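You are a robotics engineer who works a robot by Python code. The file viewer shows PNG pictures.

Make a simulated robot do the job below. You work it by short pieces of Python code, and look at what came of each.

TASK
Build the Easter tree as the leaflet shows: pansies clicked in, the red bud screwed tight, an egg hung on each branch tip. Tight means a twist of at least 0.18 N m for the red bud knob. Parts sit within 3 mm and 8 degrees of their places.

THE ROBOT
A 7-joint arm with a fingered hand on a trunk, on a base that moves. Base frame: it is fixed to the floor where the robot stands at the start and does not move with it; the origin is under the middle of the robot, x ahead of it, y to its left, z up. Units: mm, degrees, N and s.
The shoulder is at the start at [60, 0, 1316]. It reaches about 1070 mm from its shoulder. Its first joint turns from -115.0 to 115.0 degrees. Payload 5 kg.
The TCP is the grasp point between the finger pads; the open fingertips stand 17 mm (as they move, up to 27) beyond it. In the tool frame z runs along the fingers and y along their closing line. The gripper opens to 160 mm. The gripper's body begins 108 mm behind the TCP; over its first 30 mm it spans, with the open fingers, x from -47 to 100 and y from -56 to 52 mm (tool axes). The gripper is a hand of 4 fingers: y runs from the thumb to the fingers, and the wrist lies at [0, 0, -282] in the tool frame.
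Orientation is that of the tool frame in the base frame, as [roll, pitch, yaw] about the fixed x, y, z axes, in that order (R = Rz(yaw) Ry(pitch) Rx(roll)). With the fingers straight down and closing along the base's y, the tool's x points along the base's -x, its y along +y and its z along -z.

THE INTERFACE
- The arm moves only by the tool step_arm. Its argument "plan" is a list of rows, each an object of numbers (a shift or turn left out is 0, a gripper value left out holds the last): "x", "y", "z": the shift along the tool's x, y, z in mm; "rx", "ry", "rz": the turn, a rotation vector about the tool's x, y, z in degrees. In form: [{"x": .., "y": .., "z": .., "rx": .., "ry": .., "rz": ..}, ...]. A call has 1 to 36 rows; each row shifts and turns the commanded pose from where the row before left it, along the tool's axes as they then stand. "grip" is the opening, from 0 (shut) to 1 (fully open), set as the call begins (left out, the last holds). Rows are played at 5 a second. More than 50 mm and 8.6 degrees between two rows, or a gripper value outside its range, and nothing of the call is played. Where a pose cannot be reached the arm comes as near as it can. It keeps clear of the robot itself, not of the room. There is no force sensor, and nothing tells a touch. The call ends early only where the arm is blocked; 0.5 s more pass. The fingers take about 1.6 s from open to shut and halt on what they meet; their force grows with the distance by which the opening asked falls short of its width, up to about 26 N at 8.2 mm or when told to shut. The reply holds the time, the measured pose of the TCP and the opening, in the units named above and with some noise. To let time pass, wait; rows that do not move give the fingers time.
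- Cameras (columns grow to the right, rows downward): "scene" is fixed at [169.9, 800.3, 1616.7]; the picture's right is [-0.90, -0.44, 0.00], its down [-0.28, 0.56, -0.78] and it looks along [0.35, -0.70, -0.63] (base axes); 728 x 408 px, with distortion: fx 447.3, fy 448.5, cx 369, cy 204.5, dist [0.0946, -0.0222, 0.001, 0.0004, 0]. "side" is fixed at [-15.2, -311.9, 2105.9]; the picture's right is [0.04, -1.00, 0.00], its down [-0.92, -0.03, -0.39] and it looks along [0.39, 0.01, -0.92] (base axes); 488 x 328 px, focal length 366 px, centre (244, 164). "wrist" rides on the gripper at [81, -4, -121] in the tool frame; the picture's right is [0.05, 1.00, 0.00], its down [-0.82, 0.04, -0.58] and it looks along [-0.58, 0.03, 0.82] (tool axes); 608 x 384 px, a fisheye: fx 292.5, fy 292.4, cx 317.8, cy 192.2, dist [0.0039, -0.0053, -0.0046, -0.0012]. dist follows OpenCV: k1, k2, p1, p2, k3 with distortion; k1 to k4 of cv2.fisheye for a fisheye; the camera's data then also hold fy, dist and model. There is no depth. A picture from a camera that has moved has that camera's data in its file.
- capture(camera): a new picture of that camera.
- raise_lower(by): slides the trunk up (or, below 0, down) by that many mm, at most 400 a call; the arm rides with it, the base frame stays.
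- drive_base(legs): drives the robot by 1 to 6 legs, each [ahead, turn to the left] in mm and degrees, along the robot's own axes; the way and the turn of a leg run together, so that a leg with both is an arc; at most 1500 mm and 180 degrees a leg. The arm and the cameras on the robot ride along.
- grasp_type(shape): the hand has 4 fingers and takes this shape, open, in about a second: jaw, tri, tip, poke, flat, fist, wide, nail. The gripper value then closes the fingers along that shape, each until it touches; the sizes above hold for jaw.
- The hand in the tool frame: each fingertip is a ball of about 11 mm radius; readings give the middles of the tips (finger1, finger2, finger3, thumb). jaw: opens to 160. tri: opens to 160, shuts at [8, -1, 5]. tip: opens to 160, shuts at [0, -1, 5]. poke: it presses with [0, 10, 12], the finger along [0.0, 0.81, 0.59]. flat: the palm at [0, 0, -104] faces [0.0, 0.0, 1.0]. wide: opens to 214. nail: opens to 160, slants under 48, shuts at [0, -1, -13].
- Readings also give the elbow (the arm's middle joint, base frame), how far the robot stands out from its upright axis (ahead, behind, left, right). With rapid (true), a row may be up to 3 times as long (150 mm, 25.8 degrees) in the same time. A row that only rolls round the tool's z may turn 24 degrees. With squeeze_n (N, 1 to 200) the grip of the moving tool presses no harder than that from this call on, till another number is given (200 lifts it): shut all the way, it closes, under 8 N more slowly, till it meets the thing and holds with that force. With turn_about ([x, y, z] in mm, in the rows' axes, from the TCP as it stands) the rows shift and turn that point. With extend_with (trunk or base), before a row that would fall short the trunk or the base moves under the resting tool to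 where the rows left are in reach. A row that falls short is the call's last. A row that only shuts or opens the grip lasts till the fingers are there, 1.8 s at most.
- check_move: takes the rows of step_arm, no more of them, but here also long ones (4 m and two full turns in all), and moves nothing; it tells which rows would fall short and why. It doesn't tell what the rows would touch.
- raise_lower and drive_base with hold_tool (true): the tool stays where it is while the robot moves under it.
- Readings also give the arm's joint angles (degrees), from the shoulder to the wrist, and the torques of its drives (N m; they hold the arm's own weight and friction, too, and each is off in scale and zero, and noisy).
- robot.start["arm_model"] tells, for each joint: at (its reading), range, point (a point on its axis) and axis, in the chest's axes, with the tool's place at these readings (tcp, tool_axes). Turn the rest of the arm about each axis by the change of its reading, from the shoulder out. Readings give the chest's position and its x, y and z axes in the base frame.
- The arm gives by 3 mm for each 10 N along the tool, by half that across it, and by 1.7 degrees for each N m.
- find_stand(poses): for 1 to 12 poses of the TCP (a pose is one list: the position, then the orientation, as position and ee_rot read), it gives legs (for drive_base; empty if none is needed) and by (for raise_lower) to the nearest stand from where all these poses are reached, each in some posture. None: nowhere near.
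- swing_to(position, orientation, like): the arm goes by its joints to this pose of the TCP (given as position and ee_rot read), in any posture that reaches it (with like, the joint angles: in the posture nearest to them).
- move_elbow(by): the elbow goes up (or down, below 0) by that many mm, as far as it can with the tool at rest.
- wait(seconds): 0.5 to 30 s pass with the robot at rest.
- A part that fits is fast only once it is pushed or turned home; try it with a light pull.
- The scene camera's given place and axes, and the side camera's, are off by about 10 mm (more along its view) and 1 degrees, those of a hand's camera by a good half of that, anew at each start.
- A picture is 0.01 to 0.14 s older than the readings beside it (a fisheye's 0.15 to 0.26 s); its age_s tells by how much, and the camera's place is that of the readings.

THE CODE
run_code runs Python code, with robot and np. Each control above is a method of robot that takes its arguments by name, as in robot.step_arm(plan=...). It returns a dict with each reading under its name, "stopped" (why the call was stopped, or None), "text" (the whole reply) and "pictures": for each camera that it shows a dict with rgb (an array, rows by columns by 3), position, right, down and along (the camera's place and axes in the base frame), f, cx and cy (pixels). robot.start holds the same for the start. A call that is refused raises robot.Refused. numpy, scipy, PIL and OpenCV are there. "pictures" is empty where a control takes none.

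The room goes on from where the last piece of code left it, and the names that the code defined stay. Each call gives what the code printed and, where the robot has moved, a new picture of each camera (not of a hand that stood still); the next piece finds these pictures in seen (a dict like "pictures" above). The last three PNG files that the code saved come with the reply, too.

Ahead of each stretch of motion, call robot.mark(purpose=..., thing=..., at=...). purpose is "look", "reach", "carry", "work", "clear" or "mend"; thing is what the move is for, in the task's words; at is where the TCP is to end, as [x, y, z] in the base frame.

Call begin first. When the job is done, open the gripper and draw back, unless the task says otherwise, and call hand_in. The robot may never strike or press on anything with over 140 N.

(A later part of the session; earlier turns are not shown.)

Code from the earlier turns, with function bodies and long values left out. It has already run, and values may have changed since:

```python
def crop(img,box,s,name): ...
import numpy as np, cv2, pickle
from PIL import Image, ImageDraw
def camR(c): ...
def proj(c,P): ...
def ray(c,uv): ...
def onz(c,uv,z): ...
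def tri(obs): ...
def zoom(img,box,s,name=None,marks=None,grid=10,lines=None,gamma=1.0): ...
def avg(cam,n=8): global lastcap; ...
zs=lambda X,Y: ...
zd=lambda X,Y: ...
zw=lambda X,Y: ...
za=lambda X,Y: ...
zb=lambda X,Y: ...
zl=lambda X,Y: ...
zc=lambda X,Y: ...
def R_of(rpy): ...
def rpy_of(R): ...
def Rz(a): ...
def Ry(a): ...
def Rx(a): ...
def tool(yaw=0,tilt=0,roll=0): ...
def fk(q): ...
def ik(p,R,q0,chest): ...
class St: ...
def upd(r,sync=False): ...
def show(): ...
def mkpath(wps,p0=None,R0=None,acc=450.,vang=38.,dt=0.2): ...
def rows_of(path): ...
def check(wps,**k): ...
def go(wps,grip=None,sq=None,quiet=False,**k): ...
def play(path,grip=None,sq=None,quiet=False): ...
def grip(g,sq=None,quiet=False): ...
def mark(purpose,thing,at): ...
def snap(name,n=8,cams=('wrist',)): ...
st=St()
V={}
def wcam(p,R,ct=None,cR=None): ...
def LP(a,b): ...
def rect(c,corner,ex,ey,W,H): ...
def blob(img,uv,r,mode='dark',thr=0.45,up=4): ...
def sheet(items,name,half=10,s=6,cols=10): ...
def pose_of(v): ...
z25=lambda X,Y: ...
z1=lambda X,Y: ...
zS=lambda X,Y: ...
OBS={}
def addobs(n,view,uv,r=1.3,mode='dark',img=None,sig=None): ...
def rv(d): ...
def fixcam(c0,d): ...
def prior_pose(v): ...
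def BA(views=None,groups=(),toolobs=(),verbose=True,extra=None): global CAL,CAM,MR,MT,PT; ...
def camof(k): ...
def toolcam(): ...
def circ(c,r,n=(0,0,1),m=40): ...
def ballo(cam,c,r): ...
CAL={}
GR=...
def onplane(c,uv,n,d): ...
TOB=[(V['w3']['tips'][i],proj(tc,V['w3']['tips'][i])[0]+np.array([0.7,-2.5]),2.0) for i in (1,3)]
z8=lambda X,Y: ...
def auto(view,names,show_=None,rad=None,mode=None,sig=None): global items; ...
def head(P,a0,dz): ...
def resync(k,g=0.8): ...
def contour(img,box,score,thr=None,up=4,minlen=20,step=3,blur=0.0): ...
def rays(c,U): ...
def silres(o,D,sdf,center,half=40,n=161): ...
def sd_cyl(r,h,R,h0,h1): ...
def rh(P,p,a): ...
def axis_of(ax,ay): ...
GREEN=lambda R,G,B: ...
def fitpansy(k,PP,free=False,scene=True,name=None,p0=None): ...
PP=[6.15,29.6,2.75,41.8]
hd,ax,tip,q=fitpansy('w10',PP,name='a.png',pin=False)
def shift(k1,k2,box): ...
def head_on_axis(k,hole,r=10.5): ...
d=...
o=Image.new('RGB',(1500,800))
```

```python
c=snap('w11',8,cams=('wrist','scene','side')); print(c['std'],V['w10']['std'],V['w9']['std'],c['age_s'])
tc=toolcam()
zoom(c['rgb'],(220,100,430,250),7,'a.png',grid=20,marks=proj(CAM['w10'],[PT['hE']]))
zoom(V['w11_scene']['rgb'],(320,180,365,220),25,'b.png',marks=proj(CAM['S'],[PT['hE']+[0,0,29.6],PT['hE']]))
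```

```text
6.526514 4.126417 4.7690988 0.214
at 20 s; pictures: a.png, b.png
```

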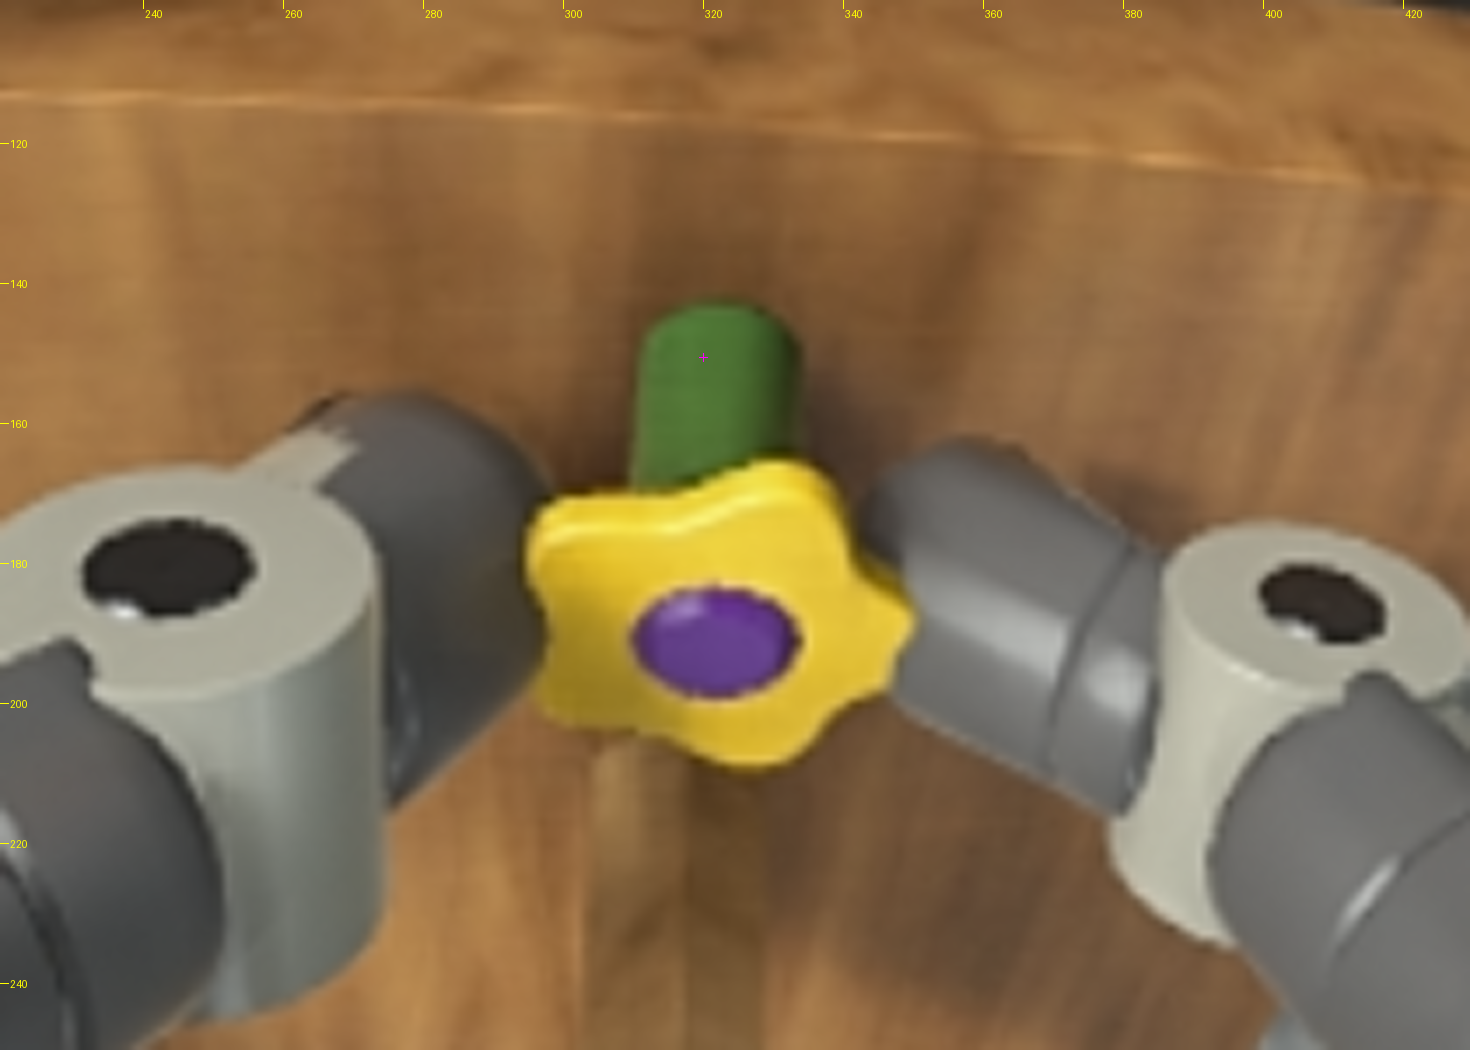

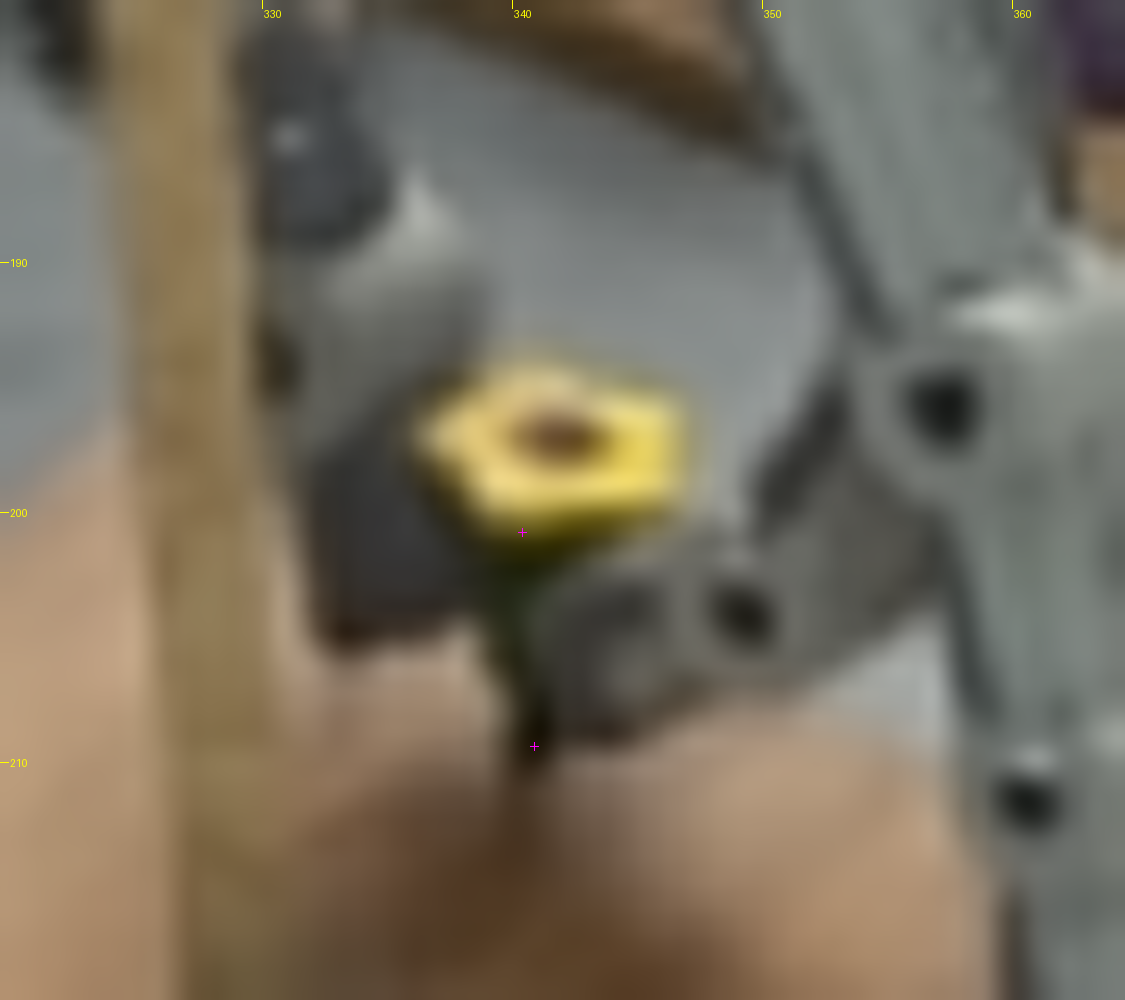

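```python
for n in ('rd1','rd2'): OBS[n].pop('w10',None)
mark('mend','pansy',st.cp)
r=robot.step_arm(plan=[{'x':0.},{'x':0.}],squeeze_n=10); upd(r); show()
c=snap('w12',8,cams=('wrist','scene','side'))
tc=toolcam()
zoom(c['rgb'],(220,100,430,250),7,'a.png',grid=20,marks=proj(camof('w12'),[PT['hE']]))
zoom(V['w12_scene']['rgb'],(320,180,365,220),25,'b.png',marks=proj(CAM['S'],[PT['hE']+[0,0,29.6],PT['hE']]))
```

```text
t 20.9 stopped None pos [652.9, -36.2, 862.1] cmd [652.6 -36.1 861.3] dp [ 0.3 -0.1  0.8] drot [0.03 0.19 0.15]
  open 13.7 tip tips [[29.3, 95.3, 3.3], [-0.5, 14.9, 5.2], [-30.1, 95.5, 3.5], [0.0, -18.9, 3.3]]
  q [15.1, 58.0, 3.7, 101.4, 21.6, 29.0, 141.0] tau [1.6, -41.59, 3.57, -4.72, 0.19, 0.14, 0.07] elbow [467.7, -87.3, 1486.9] chest [70.3, -0.4, 1315.8]
at 21 s; pictures: scene, wrist, side, a.png, b.png
```

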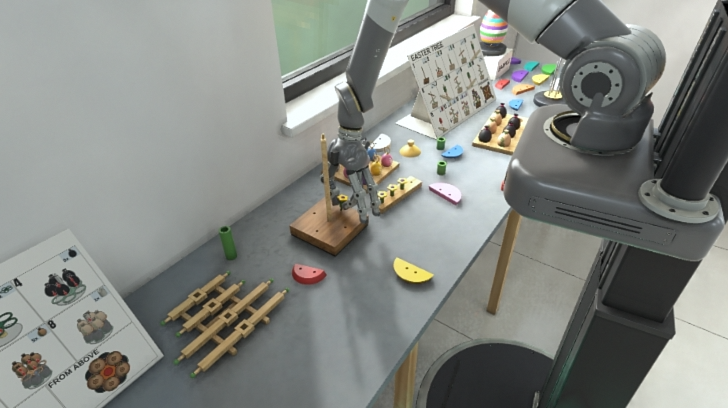

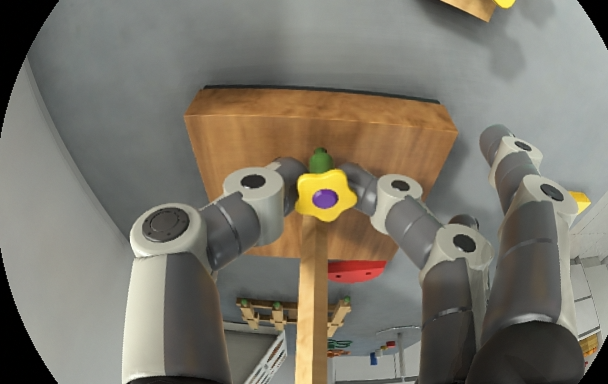

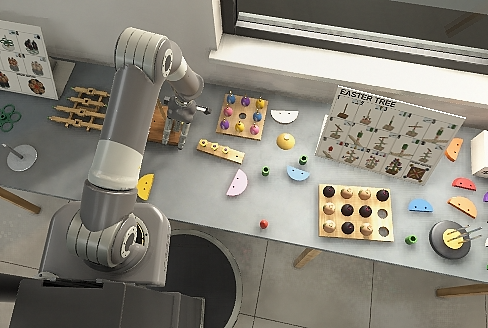

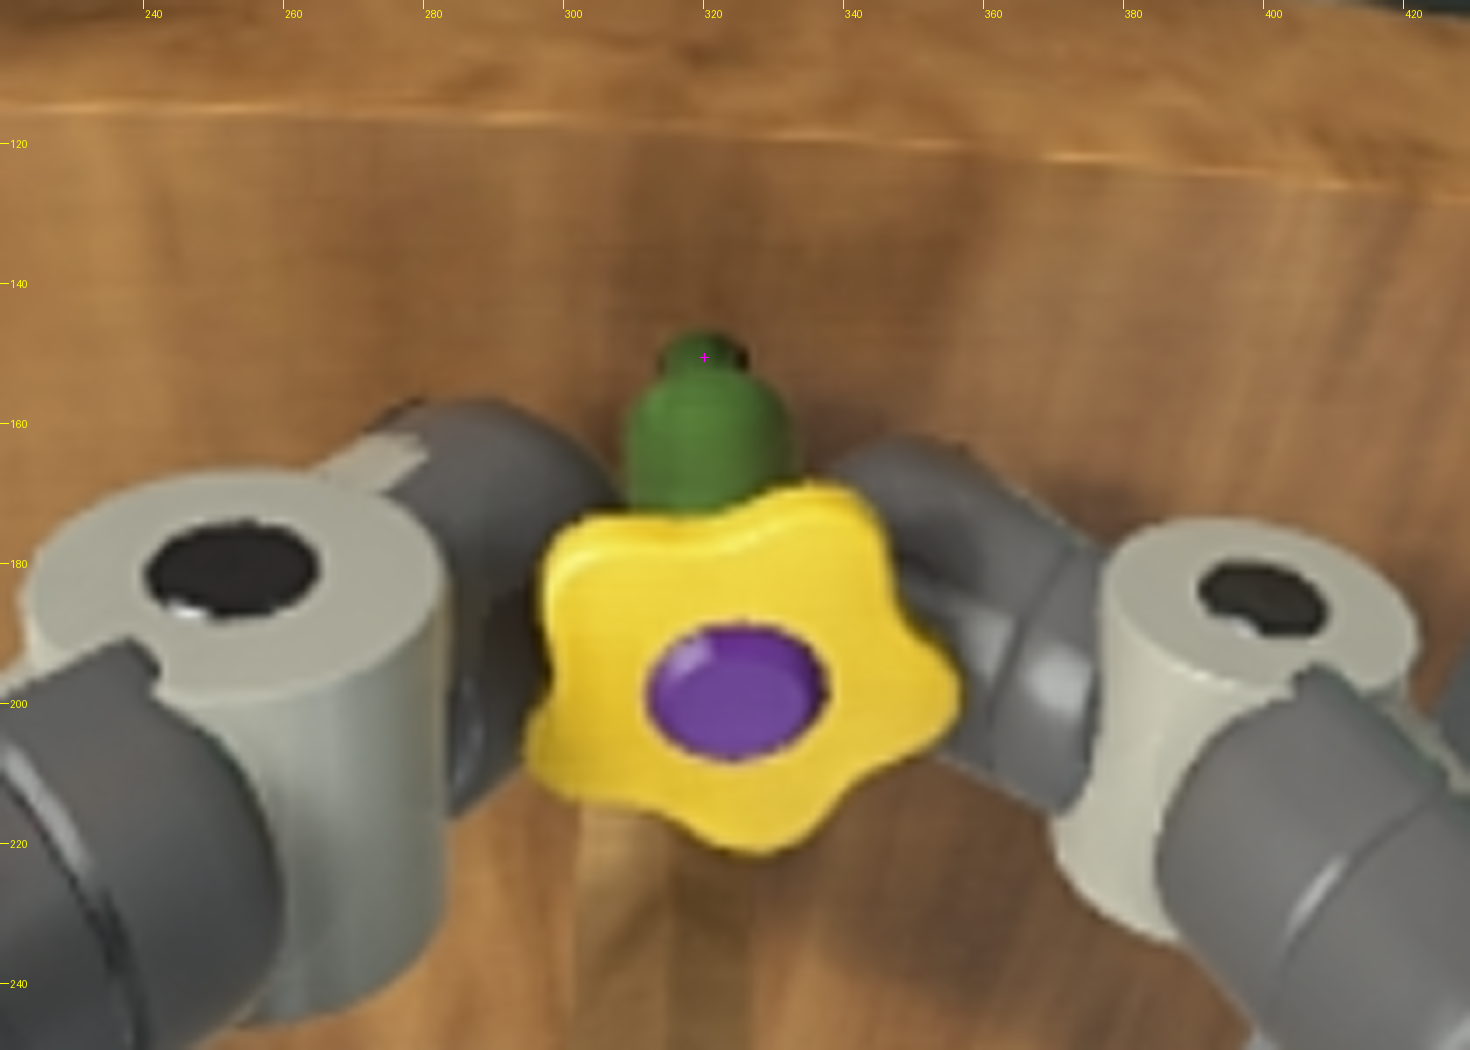

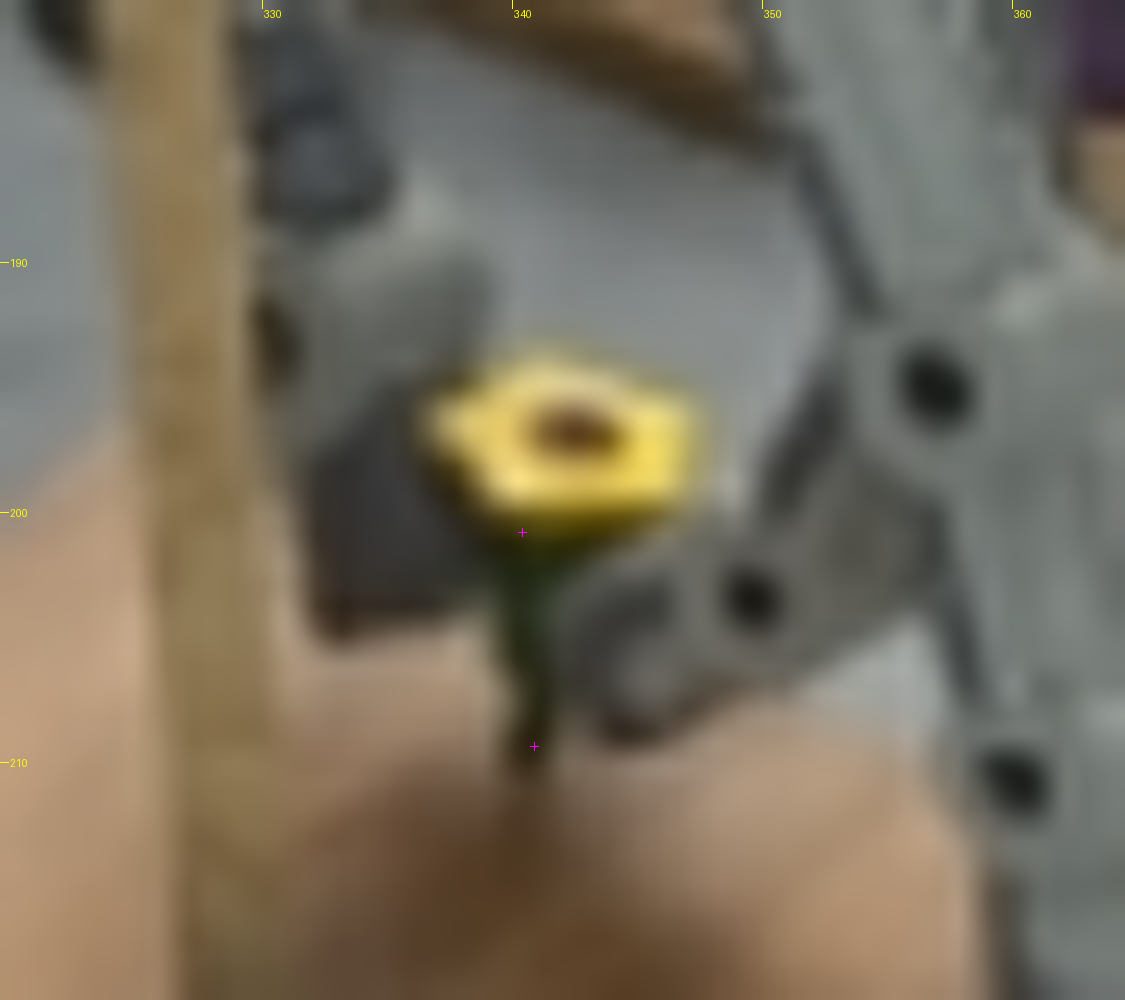

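```python
auto('w12',['rd1','rd2']); BA(groups=GR,toolobs=TOB,verbose=False)
c=CAM['w12']; uv=blob(V['w12']['rgb'],(324.8,198.3),11.5,'purple'); us=blob(V['w12_scene']['rgb'],(342.5,196.9),1.8,'purple')
X,e=tri([(c,uv),(CAM['S'],us)]); print(uv,us,(X-PT['hE']).round(2),e)
p,R=CAL['pose']['w12']; print('balls',[(p+R@t-PT['hE']).round(1) for t in V['w12']['tips']])
print('shoulder', (onz(c,(320.7,161),PT['hE'][2]+8)-PT['hE']).round(1))
```

```text
cost 36.7 n 196 mount [  80.28   -6.41 -120.74] [ 0.33  0.57 -0.64] sd [0.54 0.63 0.97 0.08 0.07 0.07]
[325.25239889 198.65285762] [342.59464878 196.86604868] [-3.6  -6.6  39.62] [array([-0.1,  0.1]), array([0., 0.])]
balls [array([-99.8, -13.7,  16.5]), array([-16. ,   3.8,  22.2]), array([-91.7,  43.2,  31.7]), array([17.3, -2.1, 23.8])]
shoulder [-0.7 -0.2  8. ]
at 21 s; pictures: none, as the robot has not moved
```

```python
p0=st.cp.copy()
go([(p0+[1.0,1.8,-3.5],None,10,1),(p0+[2.6,5.0,-6.5],None,10)],sq=4)
c=snap('w13',8,cams=('wrist','scene'))
zoom(c['rgb'],(220,100,430,250),7,'a.png',grid=20,marks=proj(camof('w13'),[PT['hE']]))
zoom(V['w13_scene']['rgb'],(320,180,365,220),25,'b.png',marks=proj(CAM['S'],[PT['hE']+[0,0,29.6],PT['hE']]))
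```

```text
t 22.2 stopped None pos [654.7, -31.0, 856.4] cmd [655.2 -31.1 854.8] dp [-0.5  0.1  1.6] drot [0.04 0.29 0.18]
  open 11.8 tip tips [[29.8, 111.0, -3.8], [-0.4, 16.4, 5.3], [-30.3, 109.6, -4.1], [0.6, -16.6, 3.4]]
  q [14.4, 59.0, 3.6, 100.5, 22.0, 28.7, 141.4] tau [1.53, -42.22, 3.58, -4.94, 0.2, 0.06, 0.1] elbow [472.3, -83.2, 1481.8] chest [70.3, -0.4, 1315.9]
at 22 s; pictures: scene, wrist, side, a.png, b.png
```

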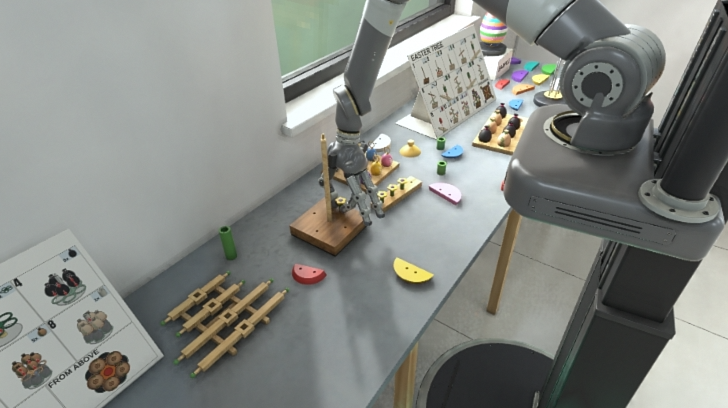

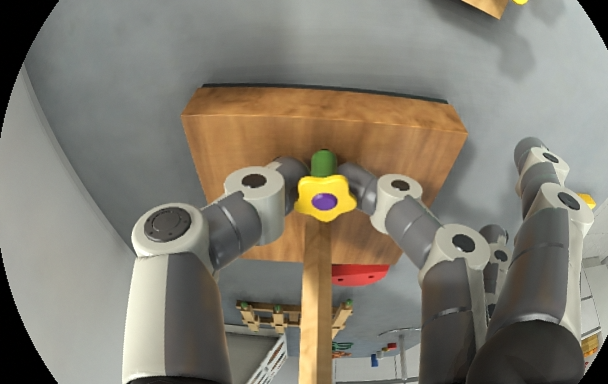

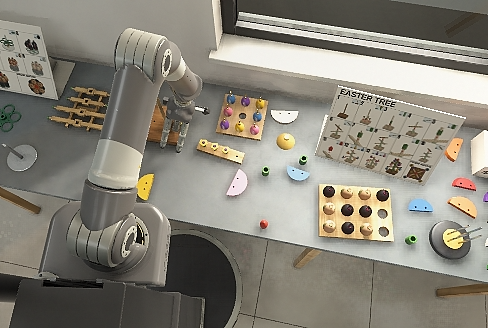

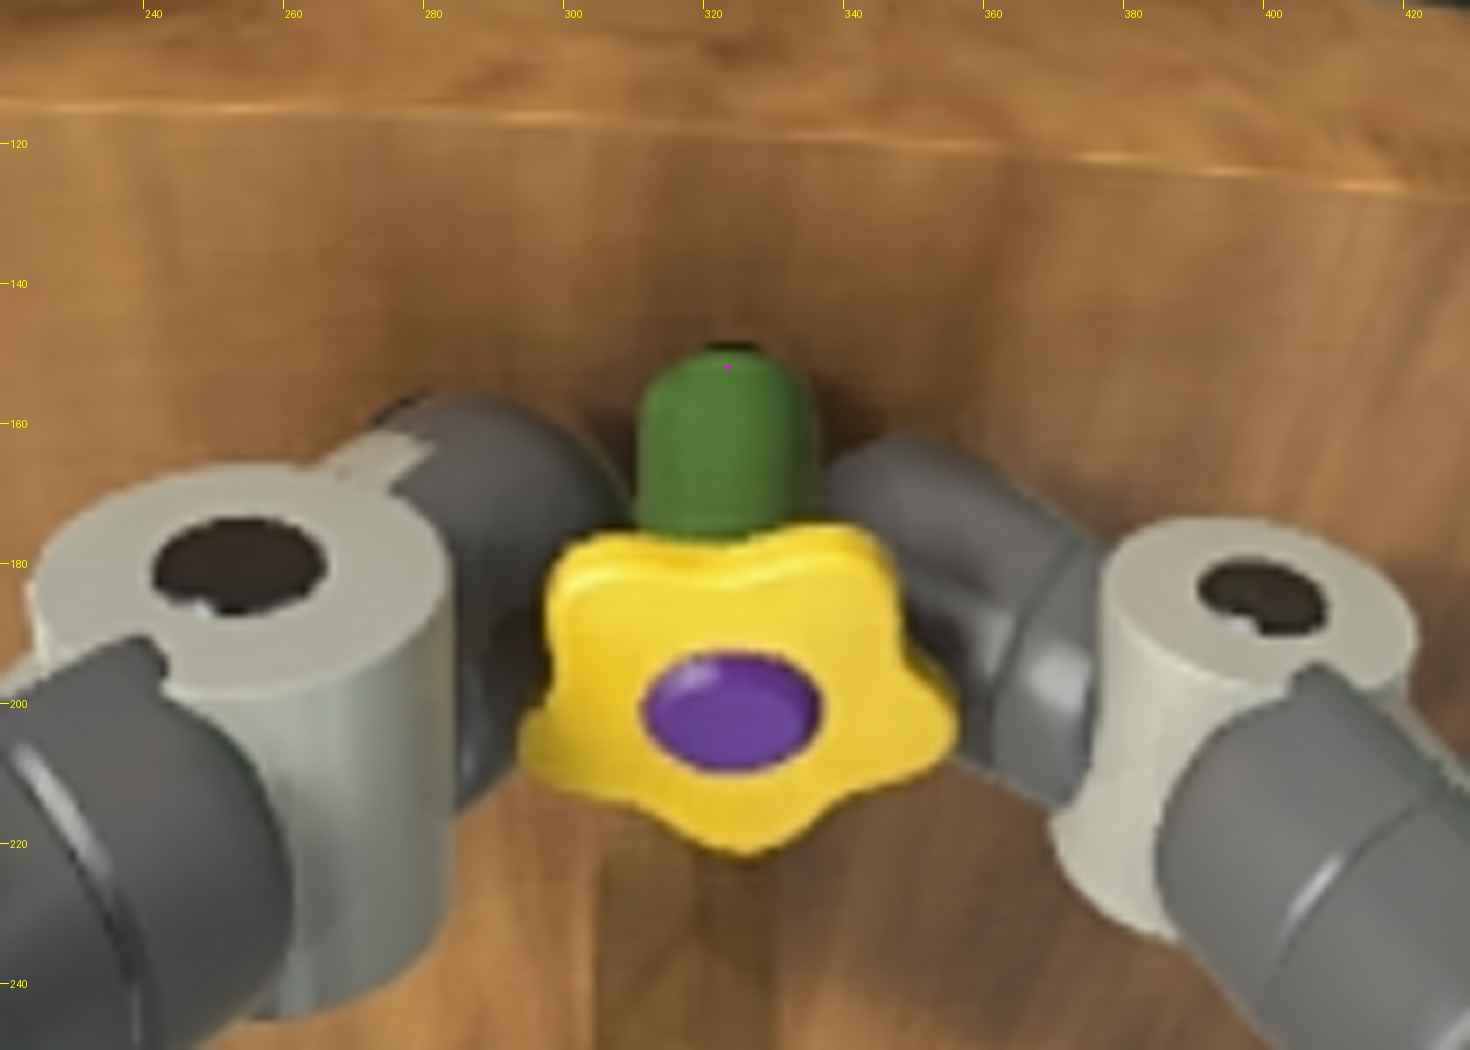

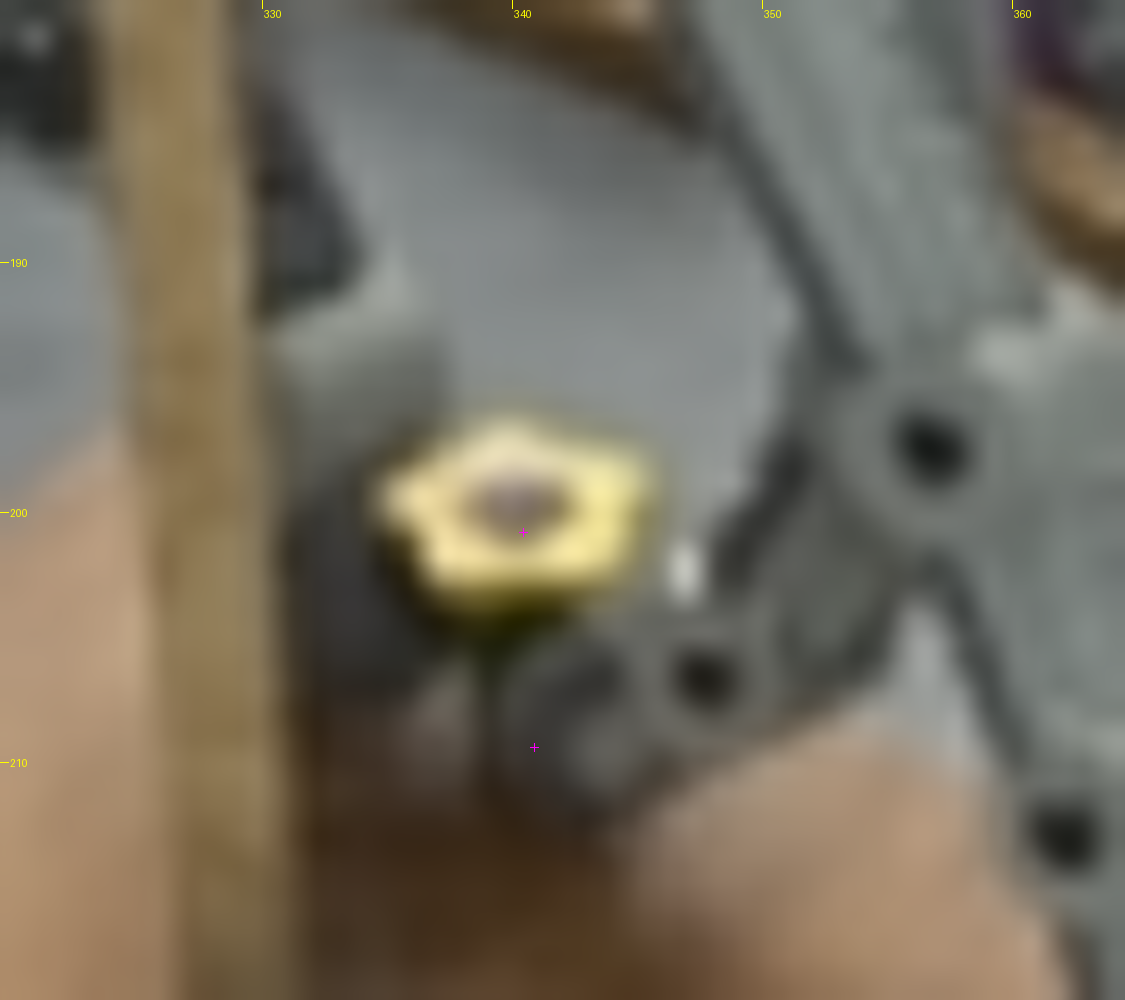

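```python
auto('w13',['rd1','rd2']); BA(groups=GR,toolobs=TOB,verbose=False); resync('w13')
Hh=PT['hE'].copy(); Rq=tool(81.6,15)
mid=lambda z:Hh+[0,0,z]-5*Rq[:,2]
TH=np.array([0,-12.5,4.0])
thumb_at=lambda z:Hh+[0,0,z]-Rq@TH
mark('work','pansy',thumb_at(36))
grip(0.25,quiet=True)
go([(mid(30),Rq,50,6),(mid(48),Rq,60)],quiet=True)
c=snap('w14',6,cams=('wrist','scene')); auto('w14',['rd1','rd2']); BA(groups=GR,toolobs=TOB,verbose=False)
print('before press',head_on_axis('w14','hE',9.5)); show()
zoom(c['rgb'],(220,100,430,250),7,'a.png',grid=20,marks=proj(camof('w14'),[PT['hE'],PT['hE']+[0,0,29.6]]))
```

```text
cost 37.0 n 200 mount [  80.3    -6.42 -120.74] [ 0.33  0.57 -0.64] sd [0.54 0.63 0.97 0.08 0.07 0.07]
cost 41.1 n 204 mount [  80.35   -6.47 -120.73] [ 0.33  0.57 -0.63] sd [0.54 0.63 0.97 0.08 0.07 0.07]
before press (array([-1.26644558,  0.10471106, 30.57753368]), array([323.81774535, 159.95141717]))
t 25.2 stopped None pos [655.1, -38.1, 888.3] cmd [653.5 -37.8 888.1] dp [ 1.6 -0.3  0.2] drot [-0.1   0.01 -0.3 ]
  open 40.5 tip tips [[30.0, 125.4, -14.2], [0.4, 30.9, 6.1], [-29.8, 124.1, -15.0], [0.4, -31.8, 4.2]]
  q [15.6, 54.7, 4.2, 102.9, 19.3, 30.2, 143.4] tau [2.11, -40.57, 4.17, -4.76, 0.18, 0.39, 0.1] elbow [458.8, -87.4, 1508.4] chest [70.5, -0.4, 1315.8]
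at 25 s; pictures: scene, wrist, side, a.png
```

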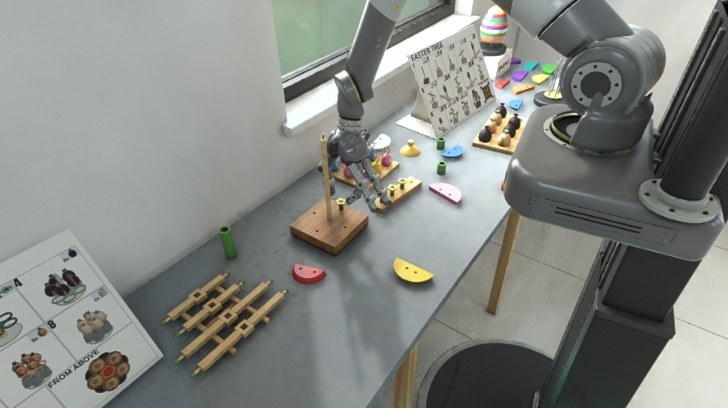

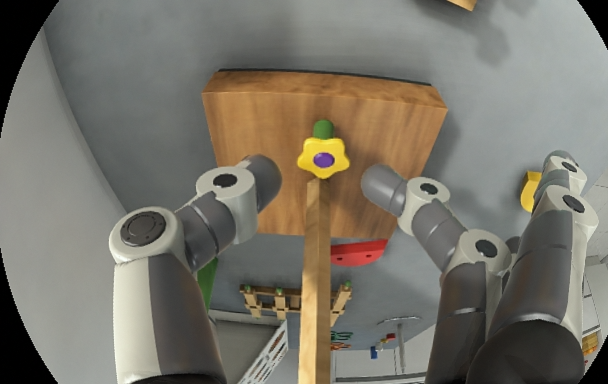

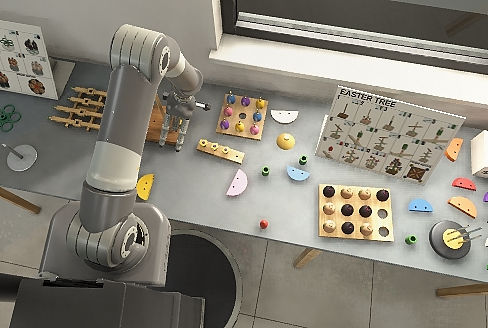

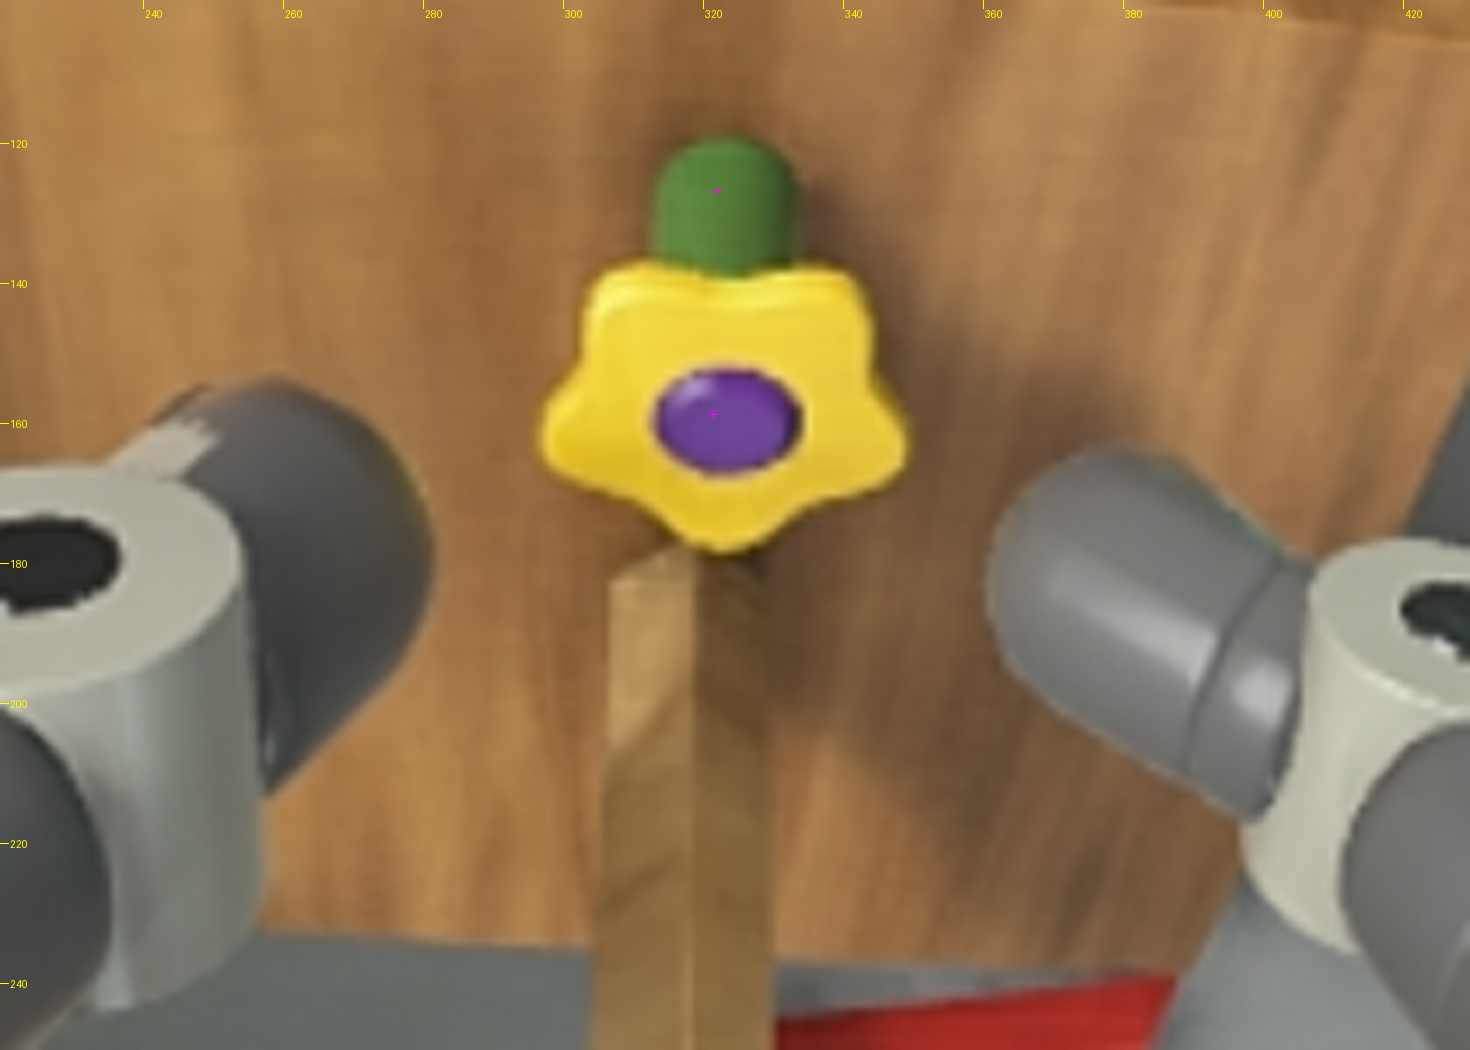

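```python
resync('w14')
Hh=PT['hE']+[-0.5,0,0]
def midp(H,z,R): return H+[0,0,z]-5*R[:,2]
grip(0.0,sq=5,quiet=True)
R2=tool(99.6,15)
go([(midp(Hh,41.0,Rq),Rq,20)]+[(midp(Hh,41.0,tool(81.6+a,15)),tool(81.6+a,15),120,2) for a in (6,12,18)]+[(midp(Hh,38,R2),R2,12)])
c=snap('w15',6,cams=('wrist','scene'))
zoom(c['rgb'],(220,100,430,250),7,'a.png',grid=20,marks=proj(camof('w15'),[PT['hE'],PT['hE']+[0,0,29.6]]))
zoom(V['w15_scene']['rgb'],(320,180,365,220),25,'b.png',marks=proj(CAM['S'],[PT['hE']+[0,0,29.6],PT['hE']]))
```

```text
t 29.2 stopped None pos [653.4, -35.2, 883.4] cmd [653.6 -37.6 878.1] dp [-0.2  2.4  5.3] drot [ 0.25 -0.25  0.02]
  open 0.1 tip tips [[30.0, 100.2, 1.8], [0.4, 7.8, 6.7], [-30.5, 99.6, 1.8], [0.1, -10.5, 4.6]]
  q [15.5, 57.0, 4.8, 98.2, 9.7, 37.2, 131.3] tau [1.88, -31.65, 1.71, -4.26, -0.18, -1.1, -0.05] elbow [463.6, -88.0, 1493.6] chest [68.7, 0.1, 1315.3]
at 29 s; pictures: scene, wrist, side, a.png, b.png
```

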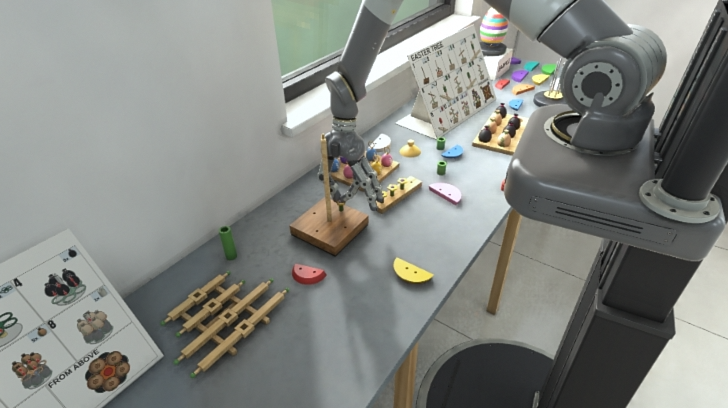

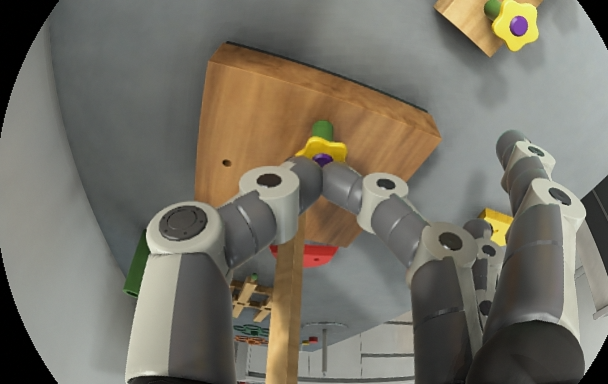

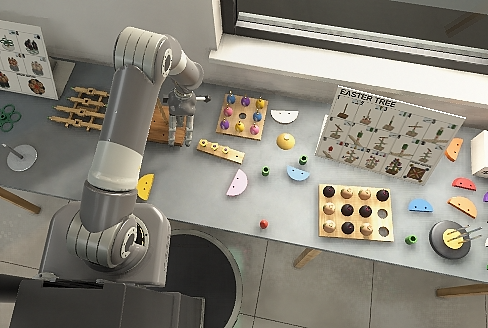

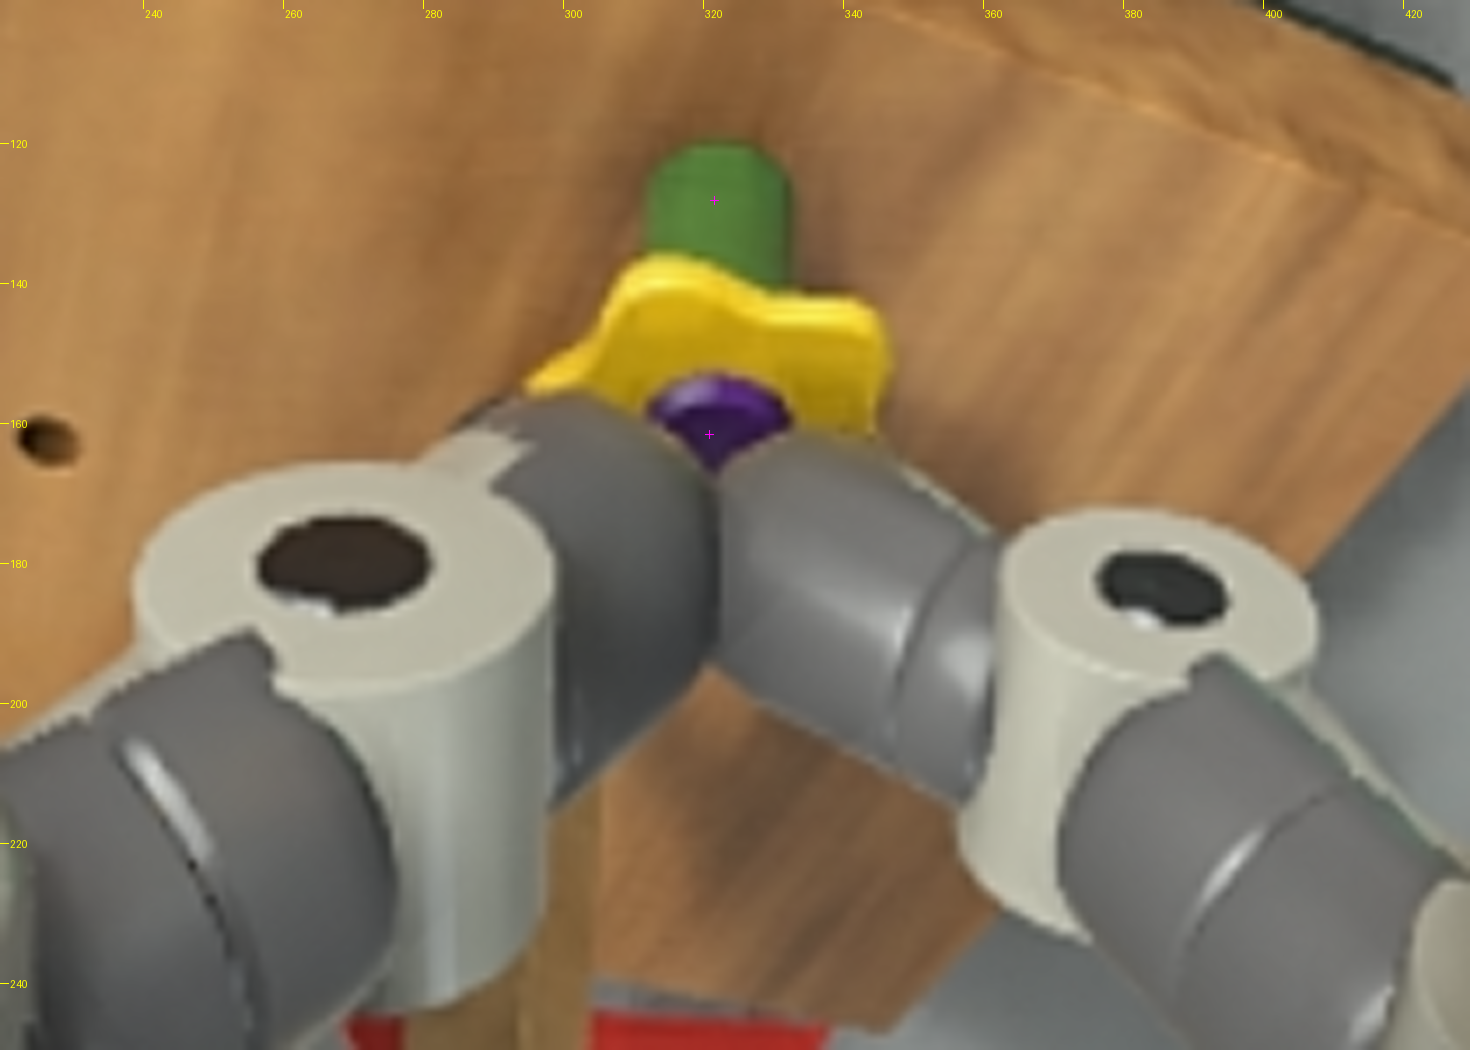

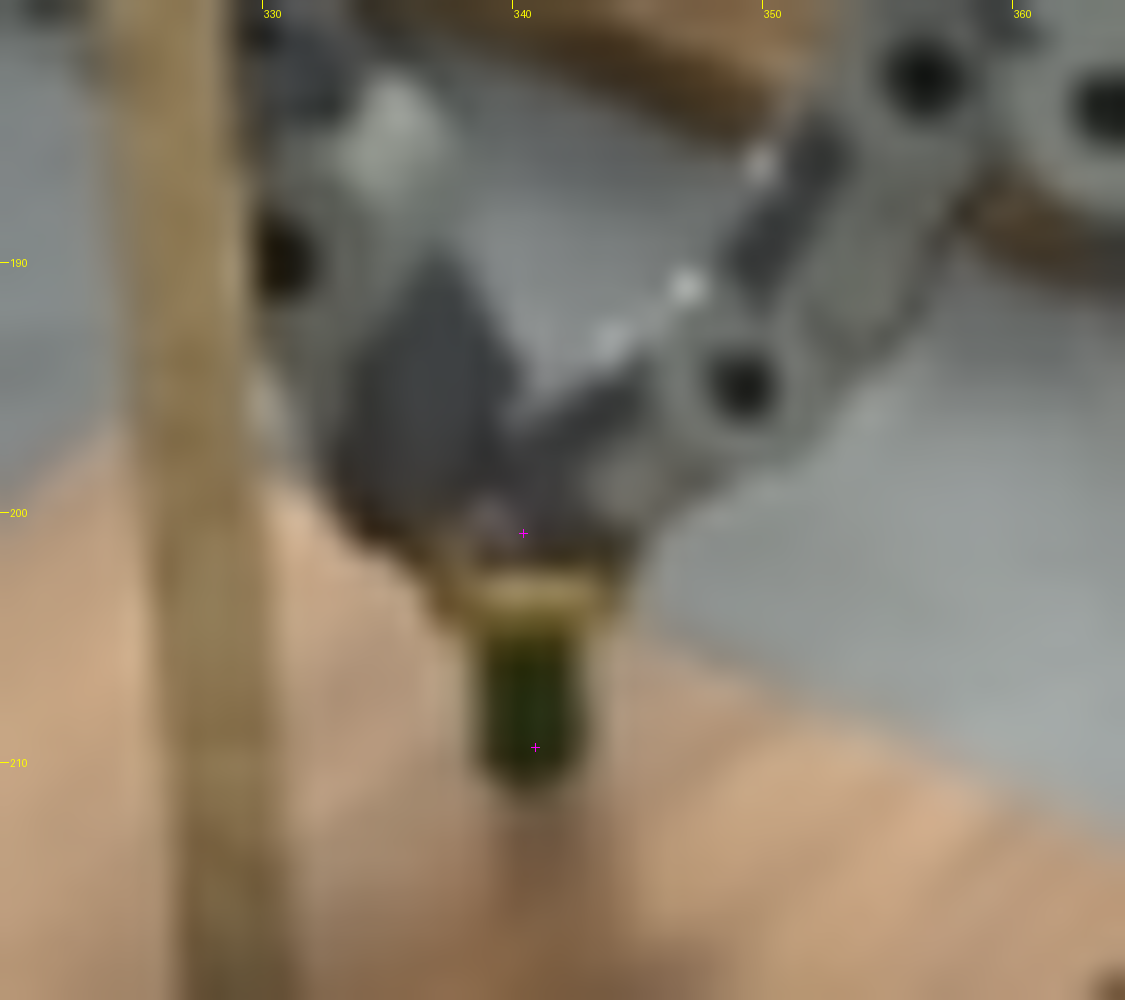

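```python
V['w15']['free']=False
go([(midp(Hh,46,R2),R2,40)],quiet=True)
go([(midp(Hh,46,R2),R2,40)]*0+[(midp(Hh,45.9,R2),R2,40)],grip=0.23,quiet=True) if False else grip(0.23,quiet=True)
go([(midp(Hh,27.5,R2),R2,50)],quiet=True)
grip(0.0,sq=2)
a=snap('w16',6,cams=('wrist','scene'))
go([(midp(Hh,31.5,R2),R2,10)])
b=snap('w17',6,cams=('wrist','scene'))
for bx,n in [((195,55,250,110),'base corner L'),((410,120,460,165),'base corner R'),((305,172,337,198),'purple'),((305,134,337,156),'shoulder'),((228,172,258,190),'thumb disc')]: print(n,shift('w16','w17',bx))
o=Image.new('RGB',(1500,1000))
for i,k in enumerate(('w16','w17')):
    o.paste(zoom(V[k]['rgb'],(245,115,395,215),5,grid=20),(750*i,0)); o.paste(zoom(V[k+'_scene']['rgb'],(325,193,355,213),25,marks=proj(CAM['S'],[PT['hE']+[0,0,29.6],PT['hE']])),(750*i,500))
o.save('a.png')
```

```text
t 33.5 stopped None pos [654.4, -36.5, 867.9] cmd [653.6 -37.6 867.6] dp [0.8 1.1 0.3] drot [ 0.15 -0.27  0.02]
  open 23.4 tip tips [[30.3, 118.1, -8.4], [0.7, 22.7, 6.0], [-30.2, 118.2, -8.2], [0.3, -24.1, 4.0]]
  q [15.4, 59.0, 4.7, 97.3, 10.5, 35.9, 130.8] tau [2.03, -43.02, 4.27, -4.72, 0.11, 0.53, 0.11] elbow [470.0, -89.3, 1480.2] chest [69.1, -1.0, 1315.2]
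t 34.5 stopped None pos [653.9, -36.2, 871.3] cmd [653.6 -37.6 871.6] dp [ 0.3  1.4 -0.3] drot [ 0.16 -0.36  0.1 ]
  open 23.5 tip tips [[29.5, 115.7, -7.5], [0.7, 22.7, 6.0], [-30.2, 118.2, -8.2], [0.3, -24.1, 4.0]]
  q [15.4, 58.4, 4.6, 97.6, 10.5, 36.1, 130.8] tau [2.08, -42.92, 4.05, -4.18, 0.11, 0.51, 0.05] elbow [468.3, -89.0, 1483.7] chest [69.1, -1.0, 1315.3]
base corner L [ 2.51 -2.86]
base corner R [-1.24 -3.54]
purple [ 0.52 -5.64]
shoulder [ 0.47 -4.58]
thumb disc [0.15 0.22]
at 34 s; pictures: scene, wrist, side, a.png
```

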